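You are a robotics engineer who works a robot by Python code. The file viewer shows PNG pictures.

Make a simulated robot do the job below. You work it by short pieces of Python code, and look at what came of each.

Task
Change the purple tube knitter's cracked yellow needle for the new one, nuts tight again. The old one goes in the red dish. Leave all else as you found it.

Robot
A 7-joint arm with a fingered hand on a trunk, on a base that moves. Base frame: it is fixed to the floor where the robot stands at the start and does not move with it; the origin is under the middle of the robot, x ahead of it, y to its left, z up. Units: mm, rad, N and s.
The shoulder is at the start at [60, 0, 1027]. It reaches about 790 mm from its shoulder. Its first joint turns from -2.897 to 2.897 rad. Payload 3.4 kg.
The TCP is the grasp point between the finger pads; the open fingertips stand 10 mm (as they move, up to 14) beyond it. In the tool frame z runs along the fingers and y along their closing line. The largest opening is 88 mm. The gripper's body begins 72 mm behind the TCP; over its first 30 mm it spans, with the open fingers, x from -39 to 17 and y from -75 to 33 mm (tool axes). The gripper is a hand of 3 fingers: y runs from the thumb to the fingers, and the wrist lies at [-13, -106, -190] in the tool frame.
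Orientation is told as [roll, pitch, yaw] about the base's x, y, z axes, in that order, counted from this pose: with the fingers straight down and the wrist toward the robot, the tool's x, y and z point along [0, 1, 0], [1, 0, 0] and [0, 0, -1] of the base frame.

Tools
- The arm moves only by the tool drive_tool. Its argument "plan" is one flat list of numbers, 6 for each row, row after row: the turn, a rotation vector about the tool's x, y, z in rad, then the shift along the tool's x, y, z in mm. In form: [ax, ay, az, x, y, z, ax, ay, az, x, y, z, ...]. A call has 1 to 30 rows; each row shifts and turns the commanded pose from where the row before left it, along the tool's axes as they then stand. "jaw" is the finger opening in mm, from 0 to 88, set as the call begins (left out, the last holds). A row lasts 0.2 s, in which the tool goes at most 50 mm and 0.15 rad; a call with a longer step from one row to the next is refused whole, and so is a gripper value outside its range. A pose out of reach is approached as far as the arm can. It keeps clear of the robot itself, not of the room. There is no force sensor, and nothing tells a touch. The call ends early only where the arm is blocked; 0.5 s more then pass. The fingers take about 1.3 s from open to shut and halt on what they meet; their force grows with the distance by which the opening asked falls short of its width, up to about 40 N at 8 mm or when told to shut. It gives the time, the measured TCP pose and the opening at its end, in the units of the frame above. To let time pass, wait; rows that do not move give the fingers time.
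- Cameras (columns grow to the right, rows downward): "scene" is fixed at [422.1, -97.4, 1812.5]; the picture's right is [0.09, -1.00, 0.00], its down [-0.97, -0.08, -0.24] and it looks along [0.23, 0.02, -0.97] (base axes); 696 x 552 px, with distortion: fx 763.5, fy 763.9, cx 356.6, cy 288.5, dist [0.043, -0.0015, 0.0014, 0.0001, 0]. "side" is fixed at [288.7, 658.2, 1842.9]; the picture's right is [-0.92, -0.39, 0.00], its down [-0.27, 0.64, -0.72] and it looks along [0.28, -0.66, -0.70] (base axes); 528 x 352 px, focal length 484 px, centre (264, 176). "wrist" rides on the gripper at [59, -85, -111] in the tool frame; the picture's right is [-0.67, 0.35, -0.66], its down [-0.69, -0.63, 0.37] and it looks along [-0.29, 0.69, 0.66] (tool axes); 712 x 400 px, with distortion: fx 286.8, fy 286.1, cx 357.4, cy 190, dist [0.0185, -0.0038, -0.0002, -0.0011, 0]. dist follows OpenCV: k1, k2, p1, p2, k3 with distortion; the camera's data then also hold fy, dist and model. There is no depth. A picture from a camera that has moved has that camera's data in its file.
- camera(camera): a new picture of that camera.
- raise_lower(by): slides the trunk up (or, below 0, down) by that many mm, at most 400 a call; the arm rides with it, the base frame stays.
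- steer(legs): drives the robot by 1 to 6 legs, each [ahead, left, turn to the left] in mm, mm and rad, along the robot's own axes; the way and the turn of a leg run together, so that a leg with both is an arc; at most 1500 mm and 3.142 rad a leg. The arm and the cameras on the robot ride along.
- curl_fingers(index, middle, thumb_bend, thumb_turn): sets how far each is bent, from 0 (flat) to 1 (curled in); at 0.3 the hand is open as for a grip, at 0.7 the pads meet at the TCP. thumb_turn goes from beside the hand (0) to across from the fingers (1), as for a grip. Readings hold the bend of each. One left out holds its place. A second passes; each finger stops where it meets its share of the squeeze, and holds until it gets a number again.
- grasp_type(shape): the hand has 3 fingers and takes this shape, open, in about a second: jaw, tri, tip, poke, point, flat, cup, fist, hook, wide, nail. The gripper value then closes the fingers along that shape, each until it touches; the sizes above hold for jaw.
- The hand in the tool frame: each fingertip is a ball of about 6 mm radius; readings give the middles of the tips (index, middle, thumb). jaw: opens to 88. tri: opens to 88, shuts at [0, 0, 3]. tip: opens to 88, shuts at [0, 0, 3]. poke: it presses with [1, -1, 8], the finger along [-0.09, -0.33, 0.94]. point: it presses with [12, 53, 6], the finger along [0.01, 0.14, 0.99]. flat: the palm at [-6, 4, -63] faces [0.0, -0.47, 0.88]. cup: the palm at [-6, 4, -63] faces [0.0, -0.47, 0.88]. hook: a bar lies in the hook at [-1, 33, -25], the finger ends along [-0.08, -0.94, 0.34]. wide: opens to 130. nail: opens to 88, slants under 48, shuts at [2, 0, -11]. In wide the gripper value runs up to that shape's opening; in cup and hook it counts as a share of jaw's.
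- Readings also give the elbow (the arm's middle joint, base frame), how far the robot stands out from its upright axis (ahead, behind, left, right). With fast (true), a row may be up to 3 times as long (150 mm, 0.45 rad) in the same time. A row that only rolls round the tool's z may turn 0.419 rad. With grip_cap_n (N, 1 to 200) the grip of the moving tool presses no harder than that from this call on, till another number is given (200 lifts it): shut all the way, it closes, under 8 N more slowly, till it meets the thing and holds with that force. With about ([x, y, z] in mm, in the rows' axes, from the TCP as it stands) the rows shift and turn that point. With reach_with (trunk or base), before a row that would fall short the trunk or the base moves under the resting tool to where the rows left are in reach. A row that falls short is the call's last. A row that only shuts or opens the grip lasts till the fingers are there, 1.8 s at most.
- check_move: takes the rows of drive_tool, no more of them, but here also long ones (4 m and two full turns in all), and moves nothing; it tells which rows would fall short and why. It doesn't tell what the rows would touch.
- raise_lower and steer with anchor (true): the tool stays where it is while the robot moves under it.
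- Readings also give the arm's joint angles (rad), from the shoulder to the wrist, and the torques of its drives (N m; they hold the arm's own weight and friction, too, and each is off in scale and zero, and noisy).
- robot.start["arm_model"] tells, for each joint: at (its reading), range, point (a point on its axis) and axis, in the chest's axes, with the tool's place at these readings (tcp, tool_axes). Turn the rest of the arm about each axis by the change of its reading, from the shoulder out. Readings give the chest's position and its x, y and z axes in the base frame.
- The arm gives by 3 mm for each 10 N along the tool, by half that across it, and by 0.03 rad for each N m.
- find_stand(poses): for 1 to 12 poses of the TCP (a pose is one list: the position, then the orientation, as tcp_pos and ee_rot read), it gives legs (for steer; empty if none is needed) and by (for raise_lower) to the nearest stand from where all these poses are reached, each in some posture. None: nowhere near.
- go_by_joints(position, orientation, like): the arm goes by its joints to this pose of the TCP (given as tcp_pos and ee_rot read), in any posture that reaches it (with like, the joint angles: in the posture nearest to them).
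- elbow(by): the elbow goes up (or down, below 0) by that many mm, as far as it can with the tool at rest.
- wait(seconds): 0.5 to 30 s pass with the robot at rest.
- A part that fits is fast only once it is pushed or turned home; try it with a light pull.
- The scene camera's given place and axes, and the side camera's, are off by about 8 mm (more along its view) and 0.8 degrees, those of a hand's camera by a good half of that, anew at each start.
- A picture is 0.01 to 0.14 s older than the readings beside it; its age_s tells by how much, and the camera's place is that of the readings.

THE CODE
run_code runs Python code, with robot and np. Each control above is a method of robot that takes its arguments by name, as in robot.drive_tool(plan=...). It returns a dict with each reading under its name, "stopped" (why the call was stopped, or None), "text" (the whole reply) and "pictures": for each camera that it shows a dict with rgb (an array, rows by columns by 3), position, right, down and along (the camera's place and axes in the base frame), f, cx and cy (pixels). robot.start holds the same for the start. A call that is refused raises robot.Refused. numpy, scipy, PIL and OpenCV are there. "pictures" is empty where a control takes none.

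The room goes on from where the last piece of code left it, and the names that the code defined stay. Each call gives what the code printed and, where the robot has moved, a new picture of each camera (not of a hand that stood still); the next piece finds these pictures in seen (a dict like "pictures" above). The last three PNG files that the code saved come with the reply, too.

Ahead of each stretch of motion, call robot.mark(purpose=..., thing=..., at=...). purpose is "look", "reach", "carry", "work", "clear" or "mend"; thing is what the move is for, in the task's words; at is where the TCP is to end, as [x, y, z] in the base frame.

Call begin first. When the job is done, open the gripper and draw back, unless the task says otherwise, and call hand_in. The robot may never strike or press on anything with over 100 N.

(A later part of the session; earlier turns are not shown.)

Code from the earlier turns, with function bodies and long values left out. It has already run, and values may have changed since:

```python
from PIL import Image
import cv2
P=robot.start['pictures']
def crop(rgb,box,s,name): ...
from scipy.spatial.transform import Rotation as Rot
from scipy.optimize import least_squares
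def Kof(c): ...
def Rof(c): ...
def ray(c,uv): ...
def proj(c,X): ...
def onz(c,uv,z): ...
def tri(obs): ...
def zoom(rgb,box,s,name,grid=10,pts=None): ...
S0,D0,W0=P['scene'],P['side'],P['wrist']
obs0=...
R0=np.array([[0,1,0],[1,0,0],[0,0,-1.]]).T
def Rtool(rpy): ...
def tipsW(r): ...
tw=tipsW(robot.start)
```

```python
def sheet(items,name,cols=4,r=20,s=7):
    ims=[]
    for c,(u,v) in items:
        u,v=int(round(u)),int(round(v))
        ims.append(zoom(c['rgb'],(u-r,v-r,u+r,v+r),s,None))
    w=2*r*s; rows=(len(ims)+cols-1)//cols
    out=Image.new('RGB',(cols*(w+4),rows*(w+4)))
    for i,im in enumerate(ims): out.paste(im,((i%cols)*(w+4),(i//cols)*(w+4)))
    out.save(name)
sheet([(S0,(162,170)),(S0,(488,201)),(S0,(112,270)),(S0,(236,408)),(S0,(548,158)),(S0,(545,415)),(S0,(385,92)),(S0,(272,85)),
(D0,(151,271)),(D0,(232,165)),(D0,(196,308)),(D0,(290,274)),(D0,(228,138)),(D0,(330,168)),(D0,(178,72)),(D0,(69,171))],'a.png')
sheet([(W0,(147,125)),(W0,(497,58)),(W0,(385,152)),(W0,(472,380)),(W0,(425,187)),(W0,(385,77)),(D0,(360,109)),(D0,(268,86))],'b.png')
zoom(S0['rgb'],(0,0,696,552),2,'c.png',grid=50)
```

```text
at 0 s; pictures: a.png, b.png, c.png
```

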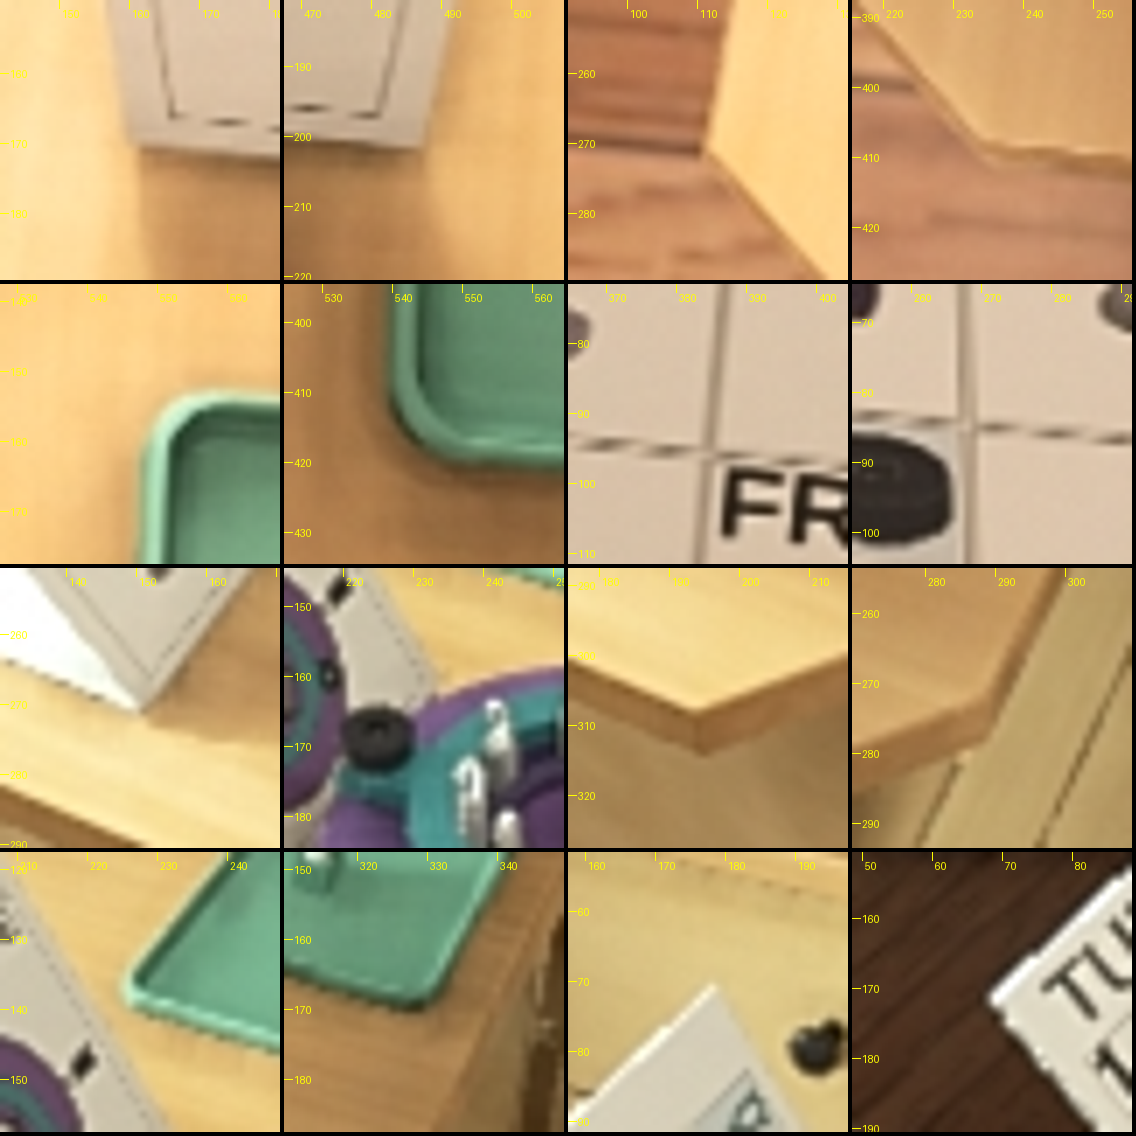

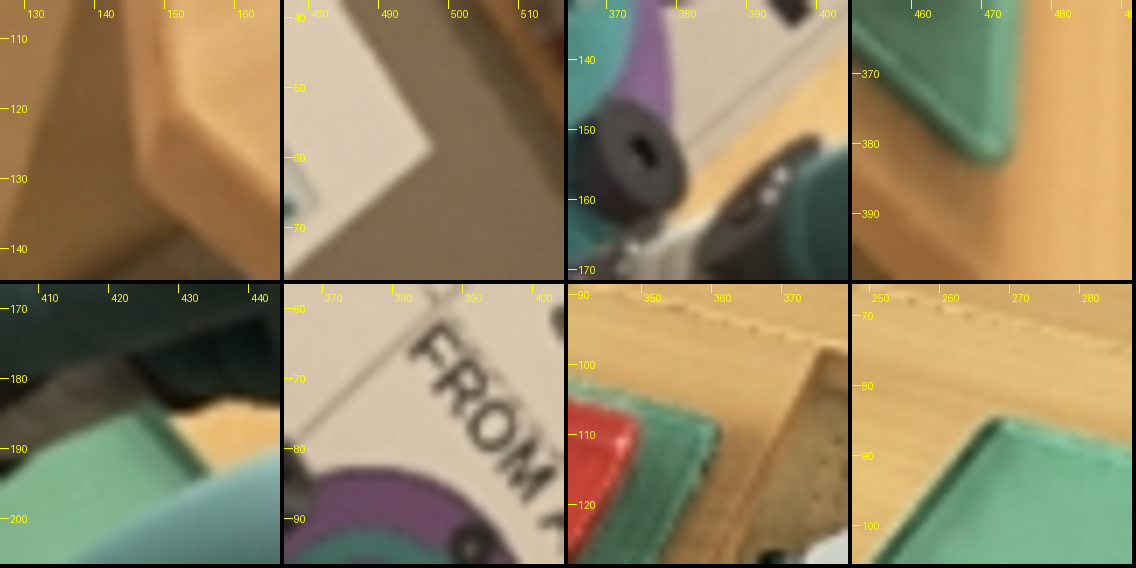

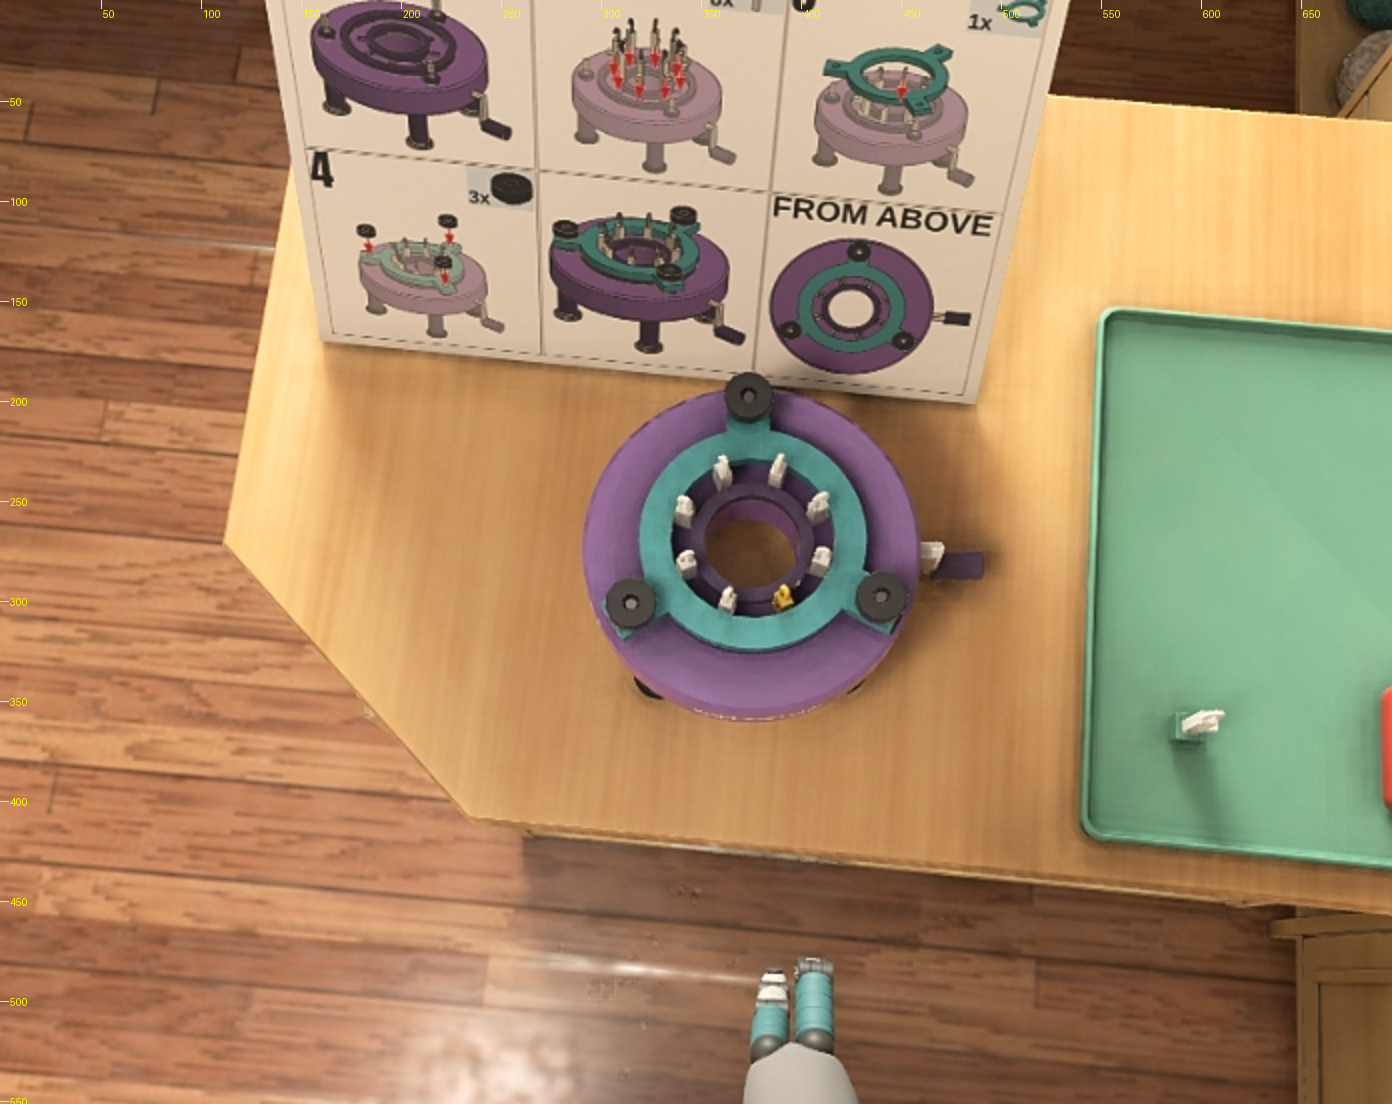

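```python
def corr(c,p):
    # p: rotvec (cam axes), shift (cam axes)
    R=Rof(c); Rn=Rot.from_rotvec(p[:3]).as_matrix().T@R
    d=dict(c); d['right'],d['down'],d['along']=Rn; d['position']=np.array(c['position'])+R.T@p[3:6]; return d
LM={'A':dict(S=obs0['A'][0],D=obs0['A'][1],W=obs0['A'][2]),'B':dict(S=obs0['B'][0],D=obs0['B'][1],W=obs0['B'][2]),'C':dict(S=obs0['C'][0],D=obs0['C'][1],W=obs0['C'][2]),
'cardBL':dict(S=(161,170.5),D=(150.3,271)),'t1':dict(S=(111,270.5),D=(194,308)),'t2':dict(S=(234.5,407.3),D=(288.5,273),W=(150.5,121)),
'trayFL':dict(S=(550.5,156),D=(226.5,137.5),W=(425,184.5)),'trayNL':dict(S=(544,415),D=(329.5,167.5)),'trayNR':dict(D=(359.5,109),W=(472,379.5)),
'cardTR':dict(D=(178.3,70.5),W=(497.7,58.5)),'cross':dict(S=(384.7,96),W=(386.5,60)),'needle':dict(S=(610,356),D=(316,134))}
known=[('S',tw[0],(386.5,488),2.),('S',tw[1],(403.5,486),3.),('D',tw[0],(356.5,156),1.),('D',tw[2],(402.3,166.7),1.),('W',tw[0],(366.5,182),2.),('W',tw[1],(380.5,197),1.),('W',tw[2],(293,345),5.)]
cams={'S':S0,'D':D0,'W':W0}; names=list(LM)
X0=np.array([tri([(cams[k],uv) for k,uv in LM[n].items()])[0] for n in names])
def res(x):
    cc={k:corr(cams[k],x[6*i:6*i+6]) for i,k in enumerate('SDW')}; X=x[18:].reshape(-1,3); r=[]
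    for n,Xi in zip(names,X):
        for k,uv in LM[n].items(): r+=list((proj(cc[k],Xi)[0]-uv)/0.6)
    for k,Xk,uv,s in known: r+=list((proj(cc[k],Xk)[0]-uv)/s)
    for i,f in enumerate((1,1,.55)):
        r+=list(x[6*i:6*i+3]/(0.009*f))+list(x[6*i+3:6*i+6]/(np.array([5,5,9])*f))
    r+=[(X[0,2]-X[1,2])/.3,(X[0,2]-X[2,2])/.3,(X[4,2]-X[5,2])/.5,(X[6,2]-X[7,2])/1,(X[6,2]-X[8,2])/1]
    return np.array(r)
sol=least_squares(res,np.r_[np.zeros(18),X0.ravel()],x_scale='jac')
print(sol.cost,sol.x[:18].reshape(3,6))
for n,X in zip(names,sol.x[18:].reshape(-1,3)): print(n,X)
cp={k:sol.x[6*i:6*i+6].copy() for i,k in enumerate('SDW')}
Sc,Dc,Wc=[corr(cams[k],cp[k]) for k in 'SDW']
print(np.round(res(sol.x),1))
print('dish',[onz(Dc,uv,935) for uv in [(328,102.5),(349.5,107.5),(339,126),(316.5,119.5)]])
print('cardTL',)
```

```text
400.80944343433777 [[  0.004   0.046   0.016 -21.119  -5.838 -23.36 ]
 [ -0.004  -0.004   0.      0.671  -4.49    6.002]
 [  0.014  -0.009   0.01    4.547   2.115  10.883]]
A [ 729.946 -108.723 1020.55 ]
B [ 605.897  -52.847 1020.669]
C [ 619.748 -187.61  1020.491]
cardBL [792.048 161.45  901.947]
t1 [653.982 206.378 901.698]
t2 [495.96   37.983 901.618]
trayFL [ 849.112 -353.37   902.174]
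trayNL [ 511.56  -337.934  902.011]
trayNR [ 519.306 -624.07   902.794]
cardTR [ 925.487 -252.41  1161.571]
cross [ 858.215 -114.107 1019.928]
needle [ 580.195 -401.894  953.037]
[ -2.6   1.   -1.9  -0.8   3.3   2.    0.2  -0.4  -0.5   0.8  -0.6   0.8
  -3.6  -0.5  -0.2  -0.8   3.3   3.3  -0.   -0.2   0.3   0.2   0.4   0.7
  -1.3   0.1  -0.6  -0.7   0.8  -1.2  -0.4   0.4   8.4   3.5   1.4  -4.8
 -13.2 -14.9  -0.3  -1.7   4.    0.3  -4.9   2.9   1.    2.2  -0.9   3.
   2.1   0.4  -3.3  -0.3   3.8   3.7  -0.1  -1.    2.5   0.6   3.9  -0.6
   2.2  -0.1   0.4  -0.5   0.8  -0.3  -0.5  -0.8  -0.7  -1.5  -1.5   1.1
   0.4   5.1   1.8  -4.2  -1.2  -2.6  -0.4  -0.5   0.1   0.1  -0.9   0.7
   2.8  -1.9   2.1   1.7   0.8   2.2  -0.4   0.2   0.2   0.2  -0.6]
dish [array([ 606.693, -587.166,  935.   ]), array([ 536.48 , -588.134,  935.   ]), array([ 539.473, -485.918,  935.   ]), array([ 611.813, -489.58 ,  935.   ])]
cardTL
at 0 s; pictures: none, as the robot has not moved
```

```python
del LM['trayFL']['W']
sol=least_squares(res,np.r_[np.zeros(18),X0.ravel()],x_scale='jac',loss='soft_l1')
print(sol.cost,sol.x[:18].reshape(3,6))
for n,X in zip(names,sol.x[18:].reshape(-1,3)): print(n,X)
cp={k:sol.x[6*i:6*i+6].copy() for i,k in enumerate('SDW')}
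Sc,Dc,Wc=[corr(cams[k],cp[k]) for k in 'SDW']
print(np.round(res(sol.x),1))
print('dish',[onz(Dc,uv,925) for uv in [(328,102.5),(349.5,107.5),(339,126),(316.5,119.5)]])
print('cardBR',onz(Sc,(487.5,201.5),905))
print('inner corner',onz(Dc,(376,98),905))
```

```text
8.82464729568948 [[ 0.005  0.012  0.003  5.499 -0.575 -2.346]
 [ 0.    -0.003 -0.011  0.636  1.232  3.329]
 [-0.002  0.002 -0.     1.424 -1.47   2.64 ]]
A [ 723.335 -106.233 1022.284]
B [ 601.506  -52.772 1022.317]
C [ 616.577 -185.289 1022.285]
cardBL [781.706 165.187 903.994]
t1 [646.447 207.995 900.261]
t2 [492.449  37.398 900.136]
trayFL [ 838.137 -325.887  915.387]
trayNL [ 512.657 -324.807  915.467]
trayNR [ 511.311 -626.578  915.368]
cardTR [ 925.462 -252.06  1163.648]
cross [ 845.711 -109.631 1023.883]
needle [ 578.085 -382.465  971.998]
[-0.2  0.   0.2 -0.8  0.1 -0.1 -0.1 -0.6  0.5 -0.1 -0.4  0.4 -0.4 -0.2
  0.  -0.4  0.1  0.6 -0.  -0.6  1.9  0.5  0.5  0.2 -0.7  0.9 -0.1  0.4
 -0.1 -0.8  0.1 -0.4 -0.   0.3 -0.8 -0.6  0.1 -0.1  0.3  0.3 -0.1  0.3
  0.2  0.  -0.1  0.2  0.2  0.   0.1  0.  -0.2 -0.2 -0.  -0.   0.   0.
  0.8  0.8  0.4  1.  -0.4 -0.1 -0.4  0.6  0.3  0.2 -0.1 -0.3  0.3 -0.6
  0.6  1.4  0.3  1.1 -0.1 -0.3  0.  -0.3 -1.3  0.1  0.2  0.4 -0.3  0.4
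 -0.   0.5 -0.5  0.5 -0.1 -0.   0.3 -0.1  0. ]
dish [array([ 611.691, -606.677,  925.   ]), array([ 540.486, -608.909,  925.   ]), array([ 542.568, -503.921,  925.   ]), array([ 615.909, -506.462,  925.   ])]
cardBR [ 774.692 -250.647  905.   ]
inner corner [ 480.382 -724.656  905.   ]
at 0 s; pictures: none, as the robot has not moved
```

```python
AM=robot.start['arm_model']; q0=np.array(AM['at']); JR=np.array(AM['range']); JP=np.array(AM['point']); JA=np.array(AM['axis']); JA/=np.linalg.norm(JA,axis=1)[:,None]
T0p=np.array(AM['tcp']); T0R=np.array(AM['tool_axes']).T
def fk(q,full=False):
    R=np.eye(3);t=np.zeros(3);ps=[];ax=[]
    for i in range(7):
        p=R@JP[i]+t;a=R@JA[i];ps.append(p);ax.append(a)
        Ri=Rot.from_rotvec(a*(q[i]-q0[i])).as_matrix(); R=Ri@R; t=Ri@(t-p)+p
    if full: return R@T0p+t,R@T0R,np.array(ps),np.array(ax)
    return R@T0p+t,R@T0R
def ik(p,R,q,it=60,null=0.05):
    q=q.copy(); mid=JR.mean(1); half=(JR[:,1]-JR[:,0])/2
    for k in range(it):
        pp,RR,ps,ax=fk(q,True)
        e=np.r_[(p-pp)/300,Rot.from_matrix(R@RR.T).as_rotvec()]
        J=np.vstack([np.cross(ax,pp-ps).T/300,ax.T])
        Ji=J.T@np.linalg.inv(J@J.T+1e-4*np.eye(6))
        g=-((q-mid)/half)**5*null*(k<it-8)
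        q=np.clip(q+np.clip(Ji@e+(np.eye(7)-Ji@J)@g,-.2,.2),JR[:,0],JR[:,1])
    pp,RR=fk(q); return q,np.linalg.norm(p-pp)+300*np.linalg.norm(Rot.from_matrix(R@RR.T).as_rotvec())
def yawrange(Pw,base):
    p=np.array(Pw,float)-base
    q,e=ik(p,Rtool([0,0,0]),q0,40)
    if e>1: return None
    out=[]
    for s in(-1,1):
        qq=q.copy();y=0
        while abs(y)<4:
            q2,e=ik(p,Rtool([0,0,y+s*.15]),qq,14,.15)
            if e>1.5:break
            qq=q2;y+=s*.15
        out.append(round(y,2))
    return out
nA,nB,nC=[sol.x[18:].reshape(-1,3)[i] for i in range(3)]
import time;t=time.time()
for base in [(140,-130,1026),(200,-130,1026),(200,-130,1100),(200,-200,1100),(140,-130,1100),(200,-130,930)]:
    print(base,[yawrange(n-[0,0,8],np.array(base)) for n in (nA,nB,nC)],yawrange([578,-382,950],np.array(base)),yawrange([578,-555,960],np.array(base)))
print(time.time()-t)
```

```text
(140, -130, 1026) [[-1.65, 1.5], [-2.4, 2.7], [-2.55, 2.25]] [-3.0, 1.8] [-2.25, 0.45]
(200, -130, 1026) [[-2.1, 2.1], [-2.85, 3.45], [-3.15, 2.55]] [-3.6, 2.1] [-2.7, 0.6]
(200, -130, 1100) [[-2.4, 2.4], [-3.0, 3.75], [-3.6, 3.15]] [-0.6, 2.85] [-2.85, 0.75]
(200, -200, 1100) [[-2.25, 2.55], [-2.85, 3.9], [-3.3, 3.45]] [-4.05, 3.15] [-3.3, 1.65]
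(140, -130, 1100) [[-1.95, 1.8], [-3.0, 3.45], [-3.0, 3.0]] [-3.45, 2.55] [-2.4, 0.45]
(200, -130, 930) [[-1.8, 1.65], [-1.8, 2.25], [-2.25, 1.8]] [-3.0, 1.65] [-2.4, 0.3]
5.723464488983154
at 0 s; pictures: none, as the robot has not moved
```

```python
robot.mark(purpose='reach',thing='nuts of the tube knitter',at=[553,-323,1208])
r=robot.raise_lower(by=60)
r=robot.steer(legs=[[185,-180,0]])
print(r['text'])
```

```text
t: 3.3
tcp_pos: [553.3, -318.4, 1209.3]
ee_rot: [0.0, -0.002, -0.003]
finger_gap: 87.6
shape: jaw
bend: [0.3, 0.3, 0.3, 0.97]
fingertips: [[5.0, 48.4, 1.7], [-9.1, 50.1, 3.4], [0.4, -49.7, 1.5]]
joint angles: [-0.326, -0.478, -0.667, 1.836, -0.075, 1.075, -0.361]
joint torques: [0.47, -0.82, 2.89, -6.57, 0.1, -0.44, 0.02]
elbow: [167.0, -226.4, 1330.4]
trunk travel left (down, up): [-560.0, 30.0]
robot x, y, heading: [185.2, -173.4, -0.004]
stands out: [431.0, 270.0, 276.0, 275.0]
chest position: [185.0, -174.8, 1087.0]
chest axes: [[1.0, -0.0036, 0.0012], [0.0036, 1.0, -0.0006], [-0.0012, 0.0006, 1.0]]
at 3 s; pictures: scene, wrist, side
```

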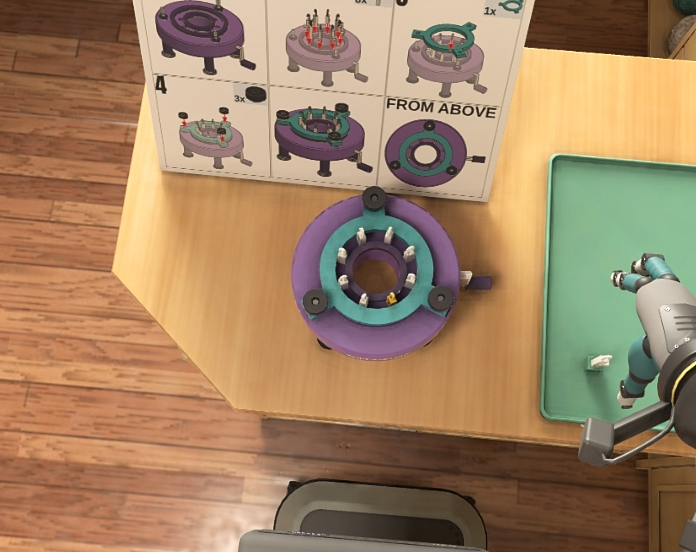

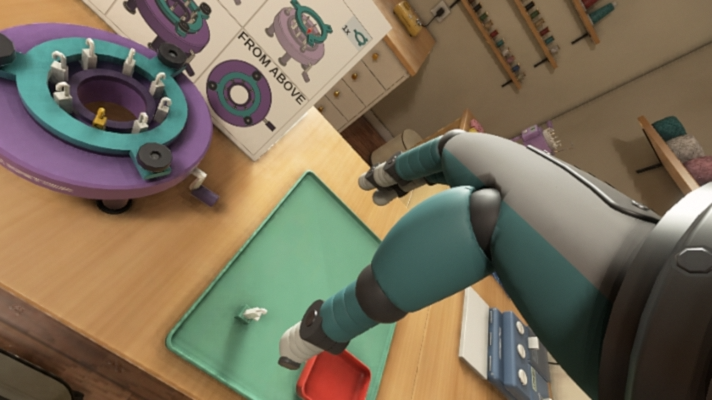

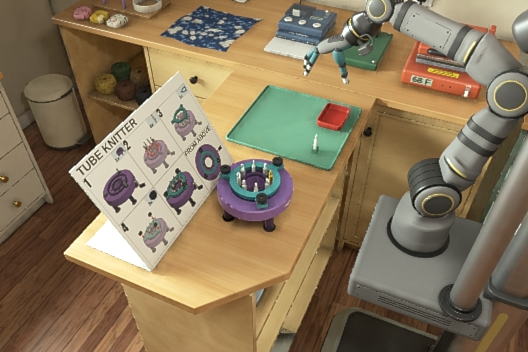

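```python
r1=r; S1,D1,W1=seen['scene'],seen['side'],seen['wrist']
def cS(c): return corr(c,cp['S'])
def cD(c): return corr(c,cp['D'])
def cW(c): return corr(c,cp['W'])
XL=dict(zip(names,sol.x[18:].reshape(-1,3)))
zoom(W1['rgb'],(0,20,220,220),5,'a.png',pts=proj(cW(W1),list(XL.values())))
zoom(W1['rgb'],(150,160,400,400),4,'b.png',pts=proj(cW(W1),list(XL.values())))
zoom(S1['rgb'],(570,240,696,420),6,'c.png',pts=proj(cS(S1),tipsW(r1)))
print(proj(cW(W1),list(XL.values())),proj(cS(S1),tipsW(r1)))
```

```text
[[ 168.211   52.398]
 [ -19.592   41.581]
 [ 150.54   154.548]
 [  -5.996  -77.695]
 [-221.494 -111.065]
 [-295.796  102.534]
 [ 306.277  169.438]
 [ 163.961  343.066]
 [ 351.666  459.711]
 [ 390.237   27.417]
 [ 239.653   28.013]
 [ 263.061  311.757]] [[621.357 276.147]
 [637.927 276.132]
 [627.429 396.328]]
at 3 s; pictures: a.png, b.png, c.png
```

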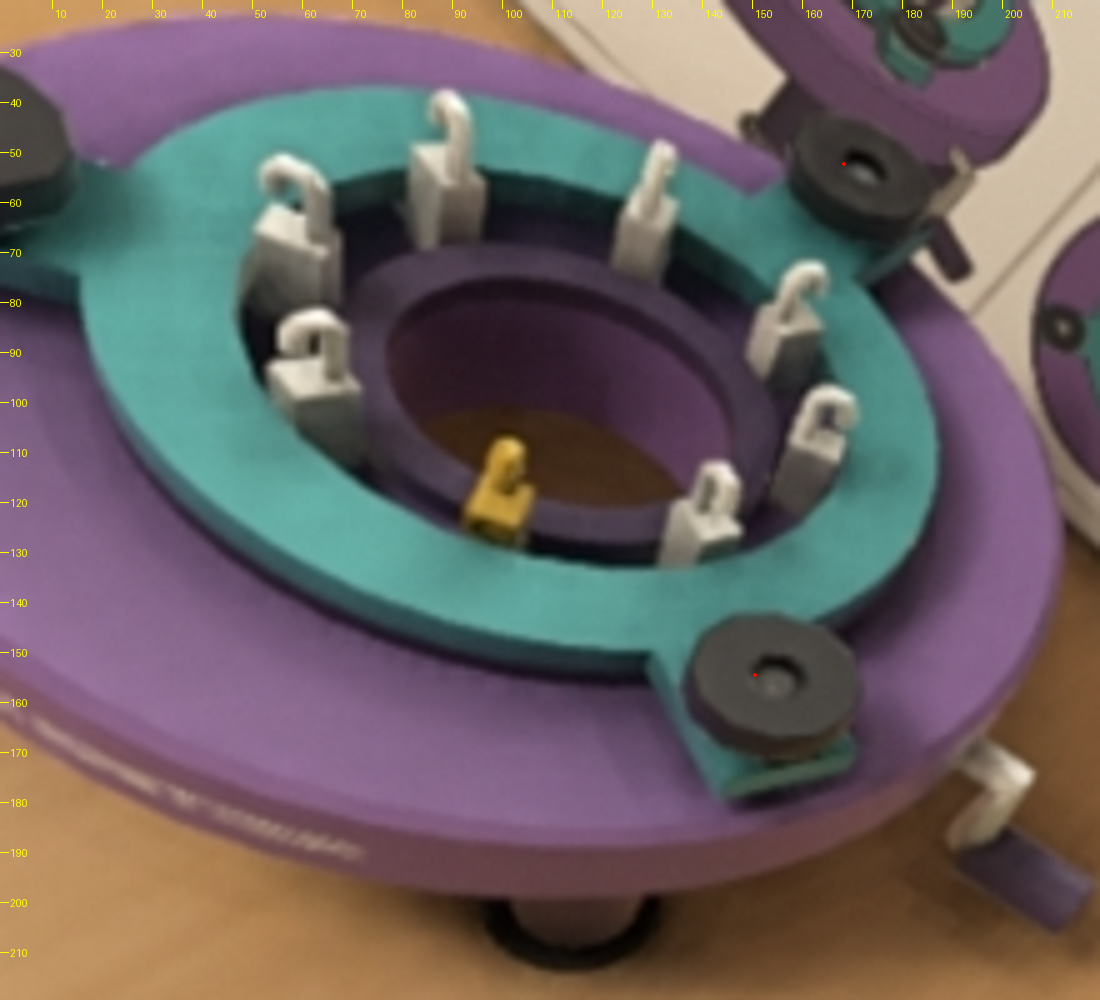

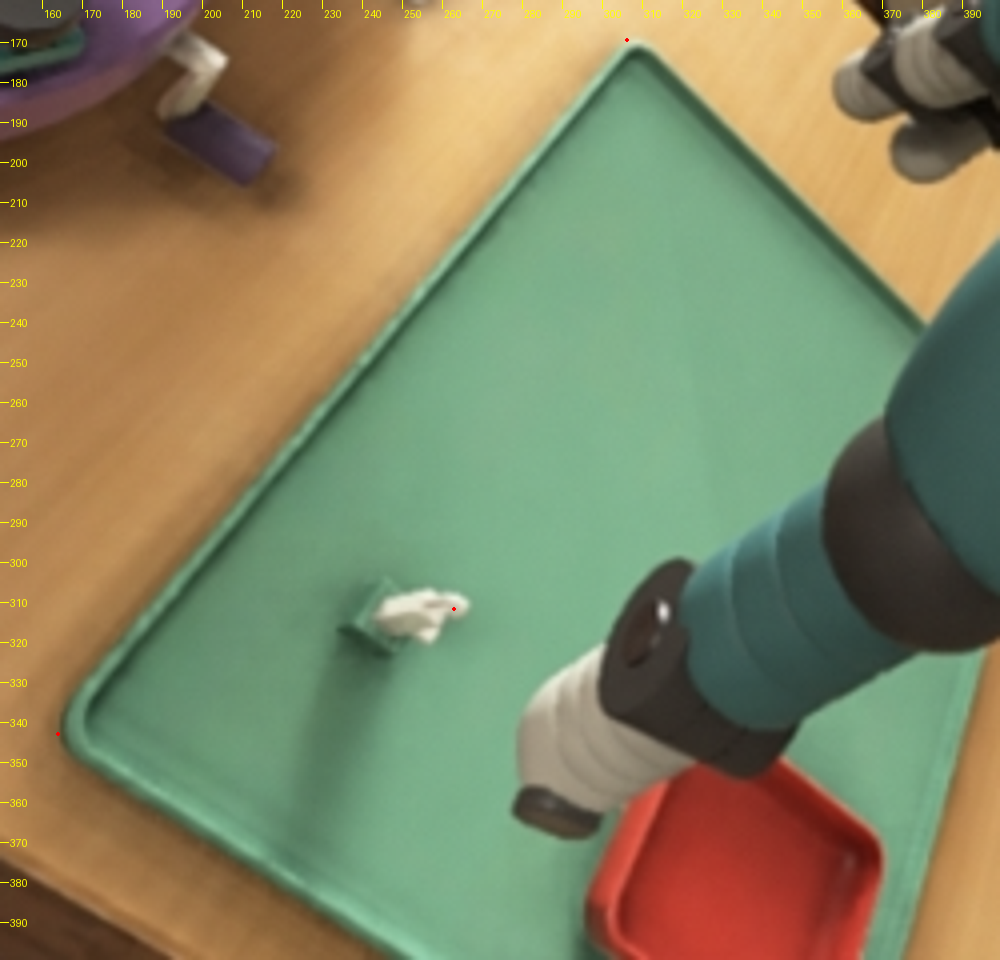

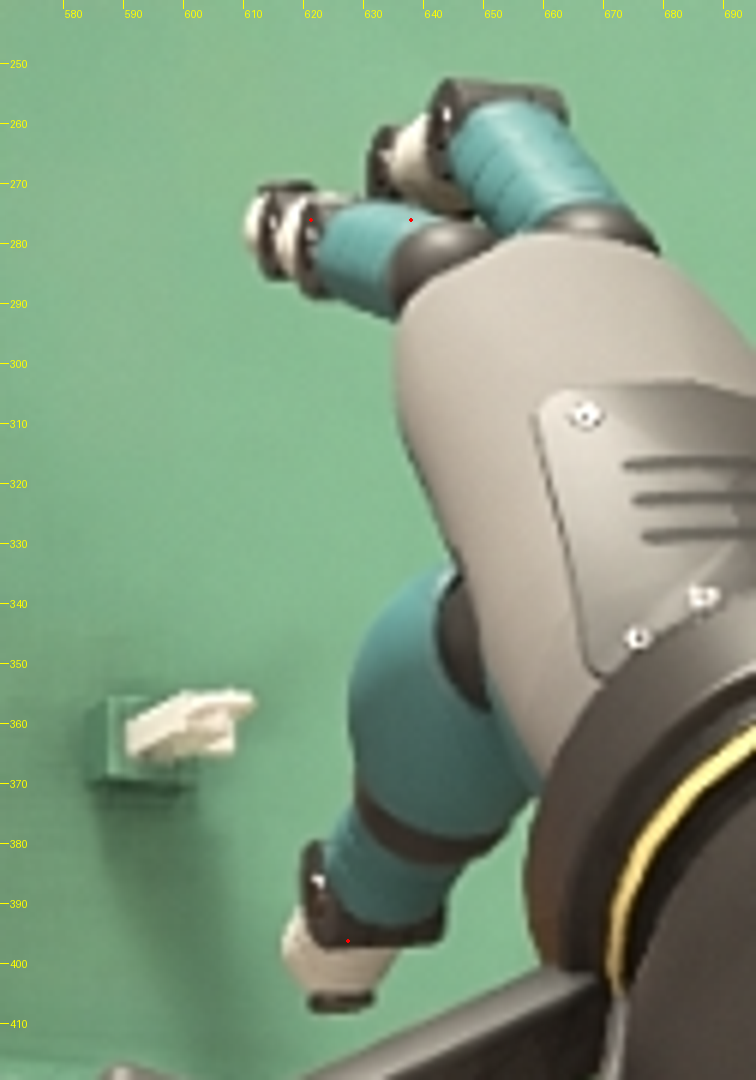

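```python
from scipy.spatial.transform import Slerp
CMD={'p':np.array(r1['tcp_pos'],float),'rpy':np.array(r1['ee_rot'],float)}
LOG=[]; PICS=[]
def mkrows(wps,v=45,w=0.145,ease=True):
    # wps: list of (pos, rpy [,v]) ; returns rows, from CMD
    pts=[np.r_[CMD['p'],CMD['rpy']]]; cost=[0]
    for wp in wps:
        x=np.r_[np.array(wp[0],float),np.array(wp[1],float)]; vv=wp[2] if len(wp)>2 else v
        d=x-pts[-1]; n=max(np.linalg.norm(d[:3])/vv,np.linalg.norm(d[3:])/w,1e-6); n=int(np.ceil(n))
        a=pts[-1]
        for i in range(1,n+1): pts.append(a+d*i/n)
    rows=[]
    for a,b in zip(pts[:-1],pts[1:]):
        Ra,Rb=Rtool(a[3:]),Rtool(b[3:])
        rows.append(np.r_[Rot.from_matrix(Ra.T@Rb).as_rotvec(),Ra.T@(b[:3]-a[:3])])
    return rows,pts
def brief(r):
    print('t',r['t'],'tcp',r['tcp_pos'],'rot',r['ee_rot'],'err',np.round(np.array(r['tcp_pos'])-CMD['p'],1),np.round((np.array(r['ee_rot'])-CMD['rpy']+np.pi)%(2*np.pi)-np.pi,3),'gap',r['finger_gap'],'stop',r['stopped'])
def keep(r,tag=''):
    LOG.append((tag,{k:v for k,v in r.items() if k!='pictures'},CMD['p'].copy(),CMD['rpy'].copy()))
    global last; last=r
def go(wps,v=45,w=0.145,hold=0,tag='',quiet=False,**kw):
    rows,pts=mkrows(wps,v,w); rows+= [np.zeros(6)]*hold; pts+=[pts[-1]]*hold
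    for i in range(0,len(rows),30):
        r=robot.drive_tool(plan=[float(x) for x in np.ravel(rows[i:i+30])],**kw)
        e=pts[min(i+30,len(rows))]; CMD['p']=e[:3].copy(); CMD['rpy']=e[3:].copy()
        keep(r,tag)
        if r['stopped']:
            print(r['text']); raise RuntimeError('stopped')
    if not quiet: brief(r)
    return r
def chk(wps,v=45,w=0.145):
    rows,pts=mkrows(wps,v,w); return robot.check_move(plan=[float(x) for x in np.ravel(rows)])['text']
def snap(tag,cam='wrist'):
    c=robot.camera(camera=cam)['pictures'][cam]; c=dict(c); c['tag']=tag; c['cam']=cam; c['cmd']=(CMD['p'].copy(),CMD['rpy'].copy()); c['read']={k:v for k,v in last.items() if k!='pictures'}; PICS.append(c); return c
def Y(y): return [0,0,y]
print(chk([([616.6,-185.3,1020],Y(-1.9)),([616.6,-185.3,1020],Y(1.9))],v=1000,w=0.3))
robot.mark(purpose='reach',thing='right nut',at=[617,-185,1020])
r=go([([595,-215,1115],Y(-0.95))],jaw=40)
Wa=snap('C_way')
r=go([([616.6,-185.3,1062],Y(-1.9))])
Wb=snap('C_above')
print(r['text'])
Image.fromarray(Wa['rgb']).save('a.png')
```

```text
every row is in reach
fingertips at the last pose, as now bent (base frame): [[597.0, -142.0, 1018.0], [610.0, -136.0, 1017.0], [634.0, -234.0, 1019.0]]
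t 6.0 tcp [596.6, -214.5, 1114.2] rot [0.0, 0.003, -0.951] err [ 1.6  0.5 -0.8] [ 0.     0.003 -0.001] gap 40.2 stop None
t 7.9 tcp [617.1, -186.6, 1061.6] rot [-0.003, -0.005, -1.902] err [ 0.5 -1.3 -0.4] [-0.003 -0.005 -0.002] gap 40.2 stop None
t: 7.9
tcp_pos: [617.1, -186.6, 1061.6]
ee_rot: [-0.003, -0.005, -1.902]
finger_gap: 40.2
shape: jaw
bend: [0.51, 0.52, 0.51, 1.0]
fingertips: [[5.3, 25.7, 3.0], [-9.0, 26.4, 3.6], [0.1, -27.2, 2.0]]
joint angles: [0.04, 0.283, 0.326, 1.663, -0.604, 1.628, 2.283]
joint torques: [-0.3, -6.72, 0.59, -6.31, -0.24, 0.21, 0.03]
elbow: [347.7, -169.4, 1328.4]
joints allow a turn about the tool's z of: [1.047, -4.712]
trunk travel left (down, up): [-560.0, 30.0]
robot x, y, heading: [185.0, -173.2, -0.004]
stands out: [540.0, 270.0, 276.0, 275.0]
chest position: [185.9, -172.9, 1086.1]
chest axes: [[1.0, -0.0037, 0.0002], [0.0037, 1.0, -0.0006], [-0.0002, 0.0006, 1.0]]
at 8 s; pictures: scene, wrist, side, a.png
```

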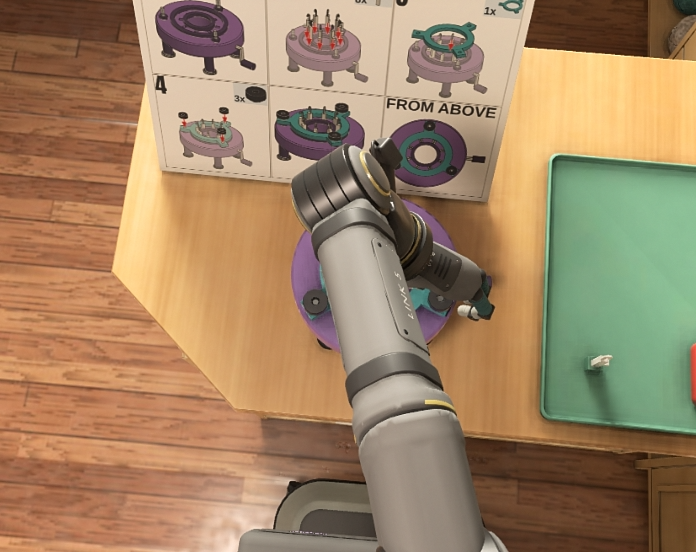

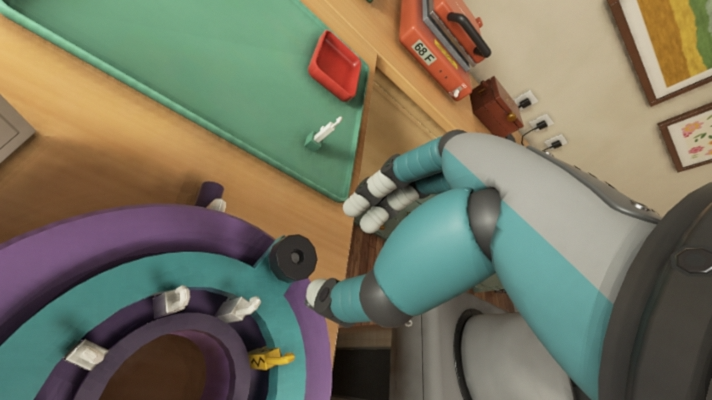

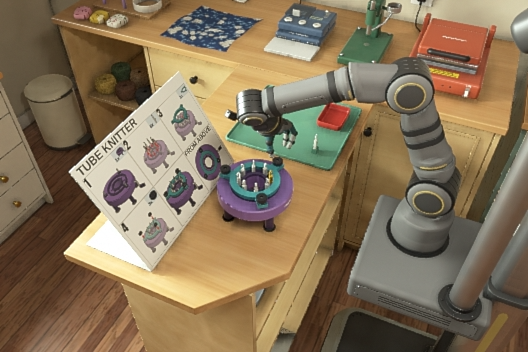

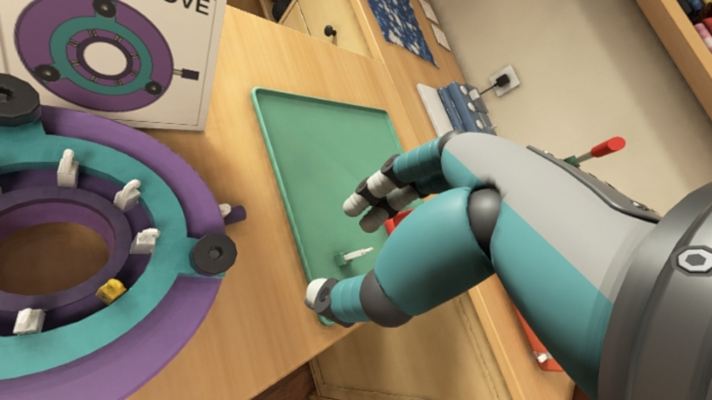

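```python
zoom(Wb['rgb'],(230,210,350,330),9,'a.png',pts=proj(cW(Wb),list(XL.values())))
zoom(Wa['rgb'],(170,200,260,300),10,'b.png',pts=proj(cW(Wa),list(XL.values())))
sheet([(Wa,(20,95)),(Wa,(205,130)),(Wa,(254,91)),(Wa,(368,250)),(Wb,(338,120)),(Wb,(345,197)),(Wb,(36,133)),(Wb,(365,68)),(W1,(257,159)),(W1,(308,173)),(W1,(392,28)),(W1,(172,52))],'c.png')
```

```text
at 8 s; pictures: a.png, b.png, c.png
```

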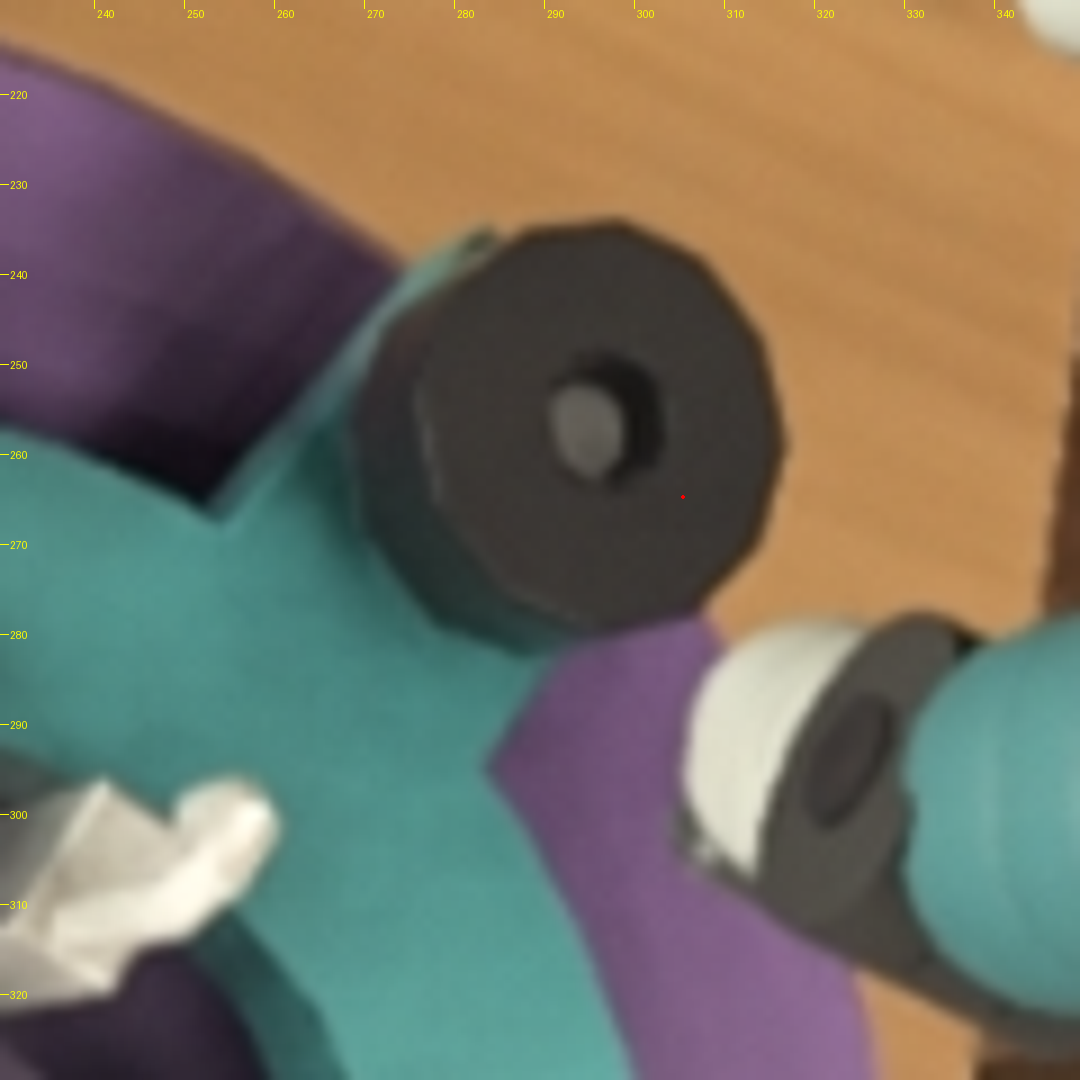

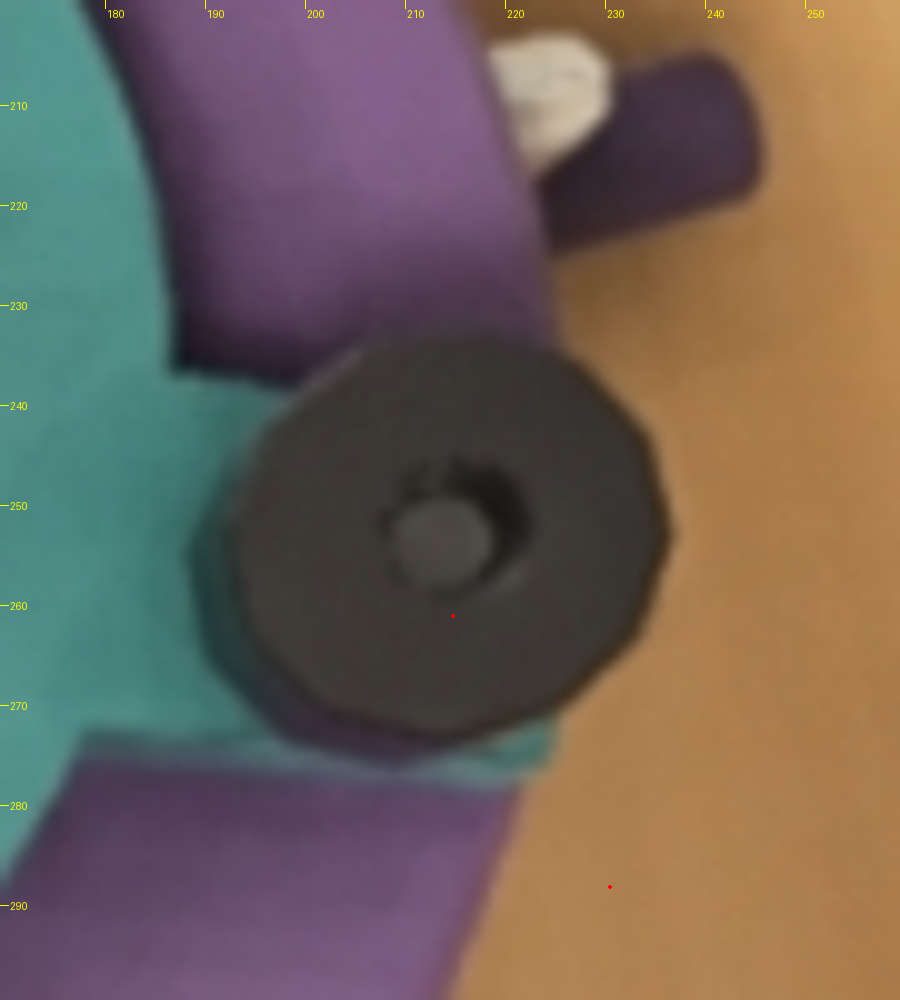

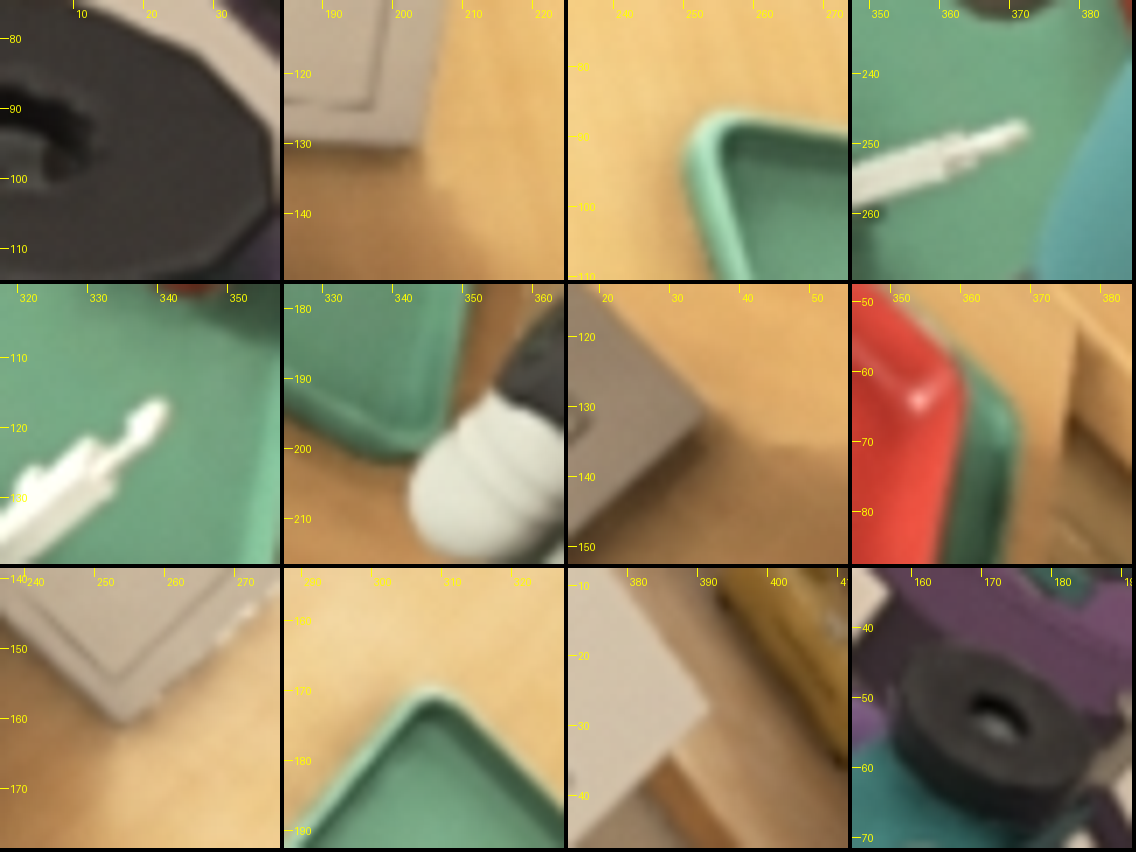

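```python
VIEW={'S':('S',S0),'D':('D',D0),'W':('W',W0),'W1':('W',W1),'Wa':('W',Wa),'Wb':('W',Wb)}
LM['C'].update(W1=(154.3,155),Wa=(215,253),Wb=(296.6,256.8)); LM['A'].update(W1=(172.5,52.7))
LM['cardBR']=dict(S=(487.3,201.5),W1=(253.8,160),Wa=(203.5,130.5),Wb=(35.5,131.5))
LM['trayFL'].update(W1=(308.5,170),Wa=(253.5,89)); LM['cardTR'].update(W1=(391.8,27.3))
LM['needle'].update(W1=(264,310.7),Wa=(371.5,248),Wb=(340,117.5)); LM['trayNL'].update(W1=(166.5,341)); LM['trayNR'].update(Wb=(366.5,65))
LM['lugC1']=dict(Wb=(254,267.5),Wa=(186.5,237),S=(431,284.5))
LM['lugC2']=dict(Wb=(283.5,295),Wa=(177.5,272.5),W1=(129.5,149.5),S=(421,303.5),W=(356.5,150.3))
known+= [('S',tipsW(r1)[0],(617,277),2.)]
SAMEZ=[('A','B',.3),('A','C',.3),('t1','t2',.5),('trayFL','trayNL',1),('trayFL','trayNR',1),('lugC1','lugC2',.3)]
def BA(verbose=True):
    global cp,XL,VP
    names=list(LM); wv=[k for k in VIEW if VIEW[k][0]=='W']
    X0=np.array([XL[n] if n in XL else tri([(corr(VIEW[k][1],cp[VIEW[k][0]]),uv) for k,uv in LM[n].items()])[0] for n in names])
    nv=18+6*len(wv)
    def cams_(x):
        g={k:x[6*i:6*i+6] for i,k in enumerate('SDW')}; out={}
        for k,(t,c) in VIEW.items():
            c=corr(c,g[t])
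            if t=='W':
                j=18+6*wv.index(k); c=corr(c,x[j:j+6])
            out[k]=c
        return out
    byv={k:[(i,LM[n][k]) for i,n in enumerate(names) if k in LM[n]] for k in VIEW}
    def res(x):
        cc=cams_(x); X=x[nv:].reshape(-1,3); r=[]
        for k,l in byv.items():
            if l: r+=list(((proj(cc[k],X[[i for i,_ in l]])-np.array([u for _,u in l]))/0.6).ravel())
        for k,Xk,uv,s in known: r+=list((proj(cc[k],Xk)[0]-uv)/s)
        for i,f in enumerate((1,1,.55)):
            r+=list(x[6*i:6*i+3]/(0.009*f))+list(x[6*i+3:6*i+6]/(np.array([5,5,9])*f))
        for j in range(len(wv)):
            r+=list(x[18+6*j:21+6*j]/0.002)+list(x[21+6*j:24+6*j]/0.6)
        for a,b,s in SAMEZ: r.append((X[names.index(a),2]-X[names.index(b),2])/s)
        return np.array(r)
    s=least_squares(res,np.r_[cp['S'],cp['D'],cp['W'],np.zeros(6*len(wv)),X0.ravel()],x_scale='jac',loss='soft_l1',max_nfev=40)
    cp={k:s.x[6*i:6*i+6].copy() for i,k in enumerate('SDW')}; XL.update(dict(zip(names,s.x[nv:].reshape(-1,3)))); VP=cams_(s.x)
    if verbose:
        print('cost',s.cost); print(cp); print(s.x[18:nv].reshape(-1,6))
        for n in names: print(n,XL[n],{k:np.round(proj(VP[k],XL[n])[0]-uv,1).tolist() for k,uv in LM[n].items()})
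        print([np.round(proj(VP[k],Xk)[0]-uv,1).tolist() for k,Xk,uv,s in known])
BA()
```

```text
cost 21.50933046364016
{'S': array([ 0.012,  0.014,  0.006,  5.783,  1.869, -6.723]), 'D': array([ 0.001, -0.004, -0.008, -0.718,  1.77 , -6.205]), 'W': array([-0.002,  0.005,  0.   ,  1.33 , -0.275,  3.383])}
[[ 0.     0.     0.    -0.099 -0.548  0.165]
 [ 0.     0.    -0.001  0.156 -0.1   -0.136]
 [-0.    -0.001  0.     0.03   0.273  0.044]
 [-0.001  0.001  0.    -0.027  0.263 -0.029]]
A [ 729.588 -108.468 1018.929] {'S': [0.1, -0.3], 'D': [0.0, -0.5], 'W': [0.0, 0.1], 'W1': [-0.4, 0.0]}
B [ 605.975  -53.822 1018.971] {'S': [0.0, -0.3], 'D': [0.3, -0.0], 'W': [-0.4, 0.2]}
C [ 620.623 -188.181 1018.906] {'S': [0.2, 0.0], 'D': [0.2, -0.2], 'W': [-0.2, 0.7], 'W1': [0.1, -0.5], 'Wa': [-0.2, -0.0], 'Wb': [0.1, -0.1]}
cardBL [790.307 166.227 899.097] {'S': [-0.0, -0.3], 'D': [0.8, 0.3]}
t1 [653.463 209.893 894.605] {'S': [0.4, 0.2], 'D': [-0.8, 0.6]}
t2 [496.599  37.648 894.463] {'S': [0.0, 0.6], 'D': [-0.3, -0.4], 'W': [0.1, -0.4]}
trayFL [ 845.894 -331.95   910.238] {'S': [0.5, 0.3], 'D': [-0.4, -0.4], 'W1': [-0.4, -0.3], 'Wa': [-0.1, -0.0]}
trayNL [ 516.003 -328.266  910.406] {'S': [-0.0, -0.2], 'D': [0.1, 0.3], 'W1': [0.0, 0.1]}
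trayNR [ 514.778 -636.637  910.118] {'D': [-0.0, -0.3], 'W': [-0.0, -0.0], 'Wb': [0.1, 0.1]}
cardTR [ 932.158 -255.331 1163.272] {'D': [0.0, 0.3], 'W': [0.0, -0.1], 'W1': [0.2, 0.1]}
cross [ 853.113 -112.081 1021.21 ] {'S': [0.0, 0.0], 'W': [-0.0, -0.0]}
needle [ 581.395 -386.708  967.709] {'S': [-0.2, 0.0], 'D': [0.1, 0.2], 'W1': [0.6, 0.0], 'Wa': [-0.5, 0.3], 'Wb': [0.2, -0.2]}
cardBR [ 780.616 -252.56   903.217] {'S': [-1.0, -0.2], 'W1': [0.2, 0.8], 'Wa': [0.1, -0.3], 'Wb': [0.1, 0.1]}
lugC1 [ 638.297 -178.755 1004.106] {'Wb': [0.0, 0.2], 'Wa': [0.2, -0.2], 'S': [-0.1, -0.0]}
lugC2 [ 616.005 -168.763 1004.131] {'Wb': [-0.5, 0.0], 'Wa': [0.2, 0.5], 'W1': [-0.1, -0.1], 'S': [-0.2, -0.1], 'W': [1.9, 0.1]}
[[0.4, 3.1], [-0.0, 4.3], [0.1, -0.2], [-0.2, 0.2], [0.1, -0.9], [-0.5, -1.4], [0.4, -3.2], [0.5, 0.8]]
at 8 s; pictures: none, as the robot has not moved
```

```python
def ball(c,X,rad=6,n=36):
    v=X-c['position'];v/=np.linalg.norm(v);a=np.cross(v,[0,0,1.]);a/=np.linalg.norm(a);b=np.cross(v,a)
    t=np.linspace(0,2*np.pi,n,endpoint=False); return proj(c,X+rad*(np.outer(np.cos(t),a)+np.outer(np.sin(t),b)))
def circ(X,rad,n=48):
    t=np.linspace(0,2*np.pi,n,endpoint=False); return np.array(X)+rad*np.c_[np.cos(t),np.sin(t),0*t]
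tb=tipsW(Wb['read'])
zoom(Wb['rgb'],(295,170,415,330),7,'a.png',pts=np.vstack([ball(cW(Wb),X) for X in tb]))
zoom(W0['rgb'],(345,155,415,215),14,'b.png',pts=np.vstack([ball(cW(W0),X) for X in tw]))
zoom(Wb['rgb'],(255,222,330,297),12,'c.png',pts=np.vstack([proj(VP['Wb'],circ(XL['C'],rr)) for rr in (13,4)]+[proj(VP['Wb'],circ(XL['C']-[0,0,10],13))]))
```

```text
at 8 s; pictures: a.png, b.png, c.png
```

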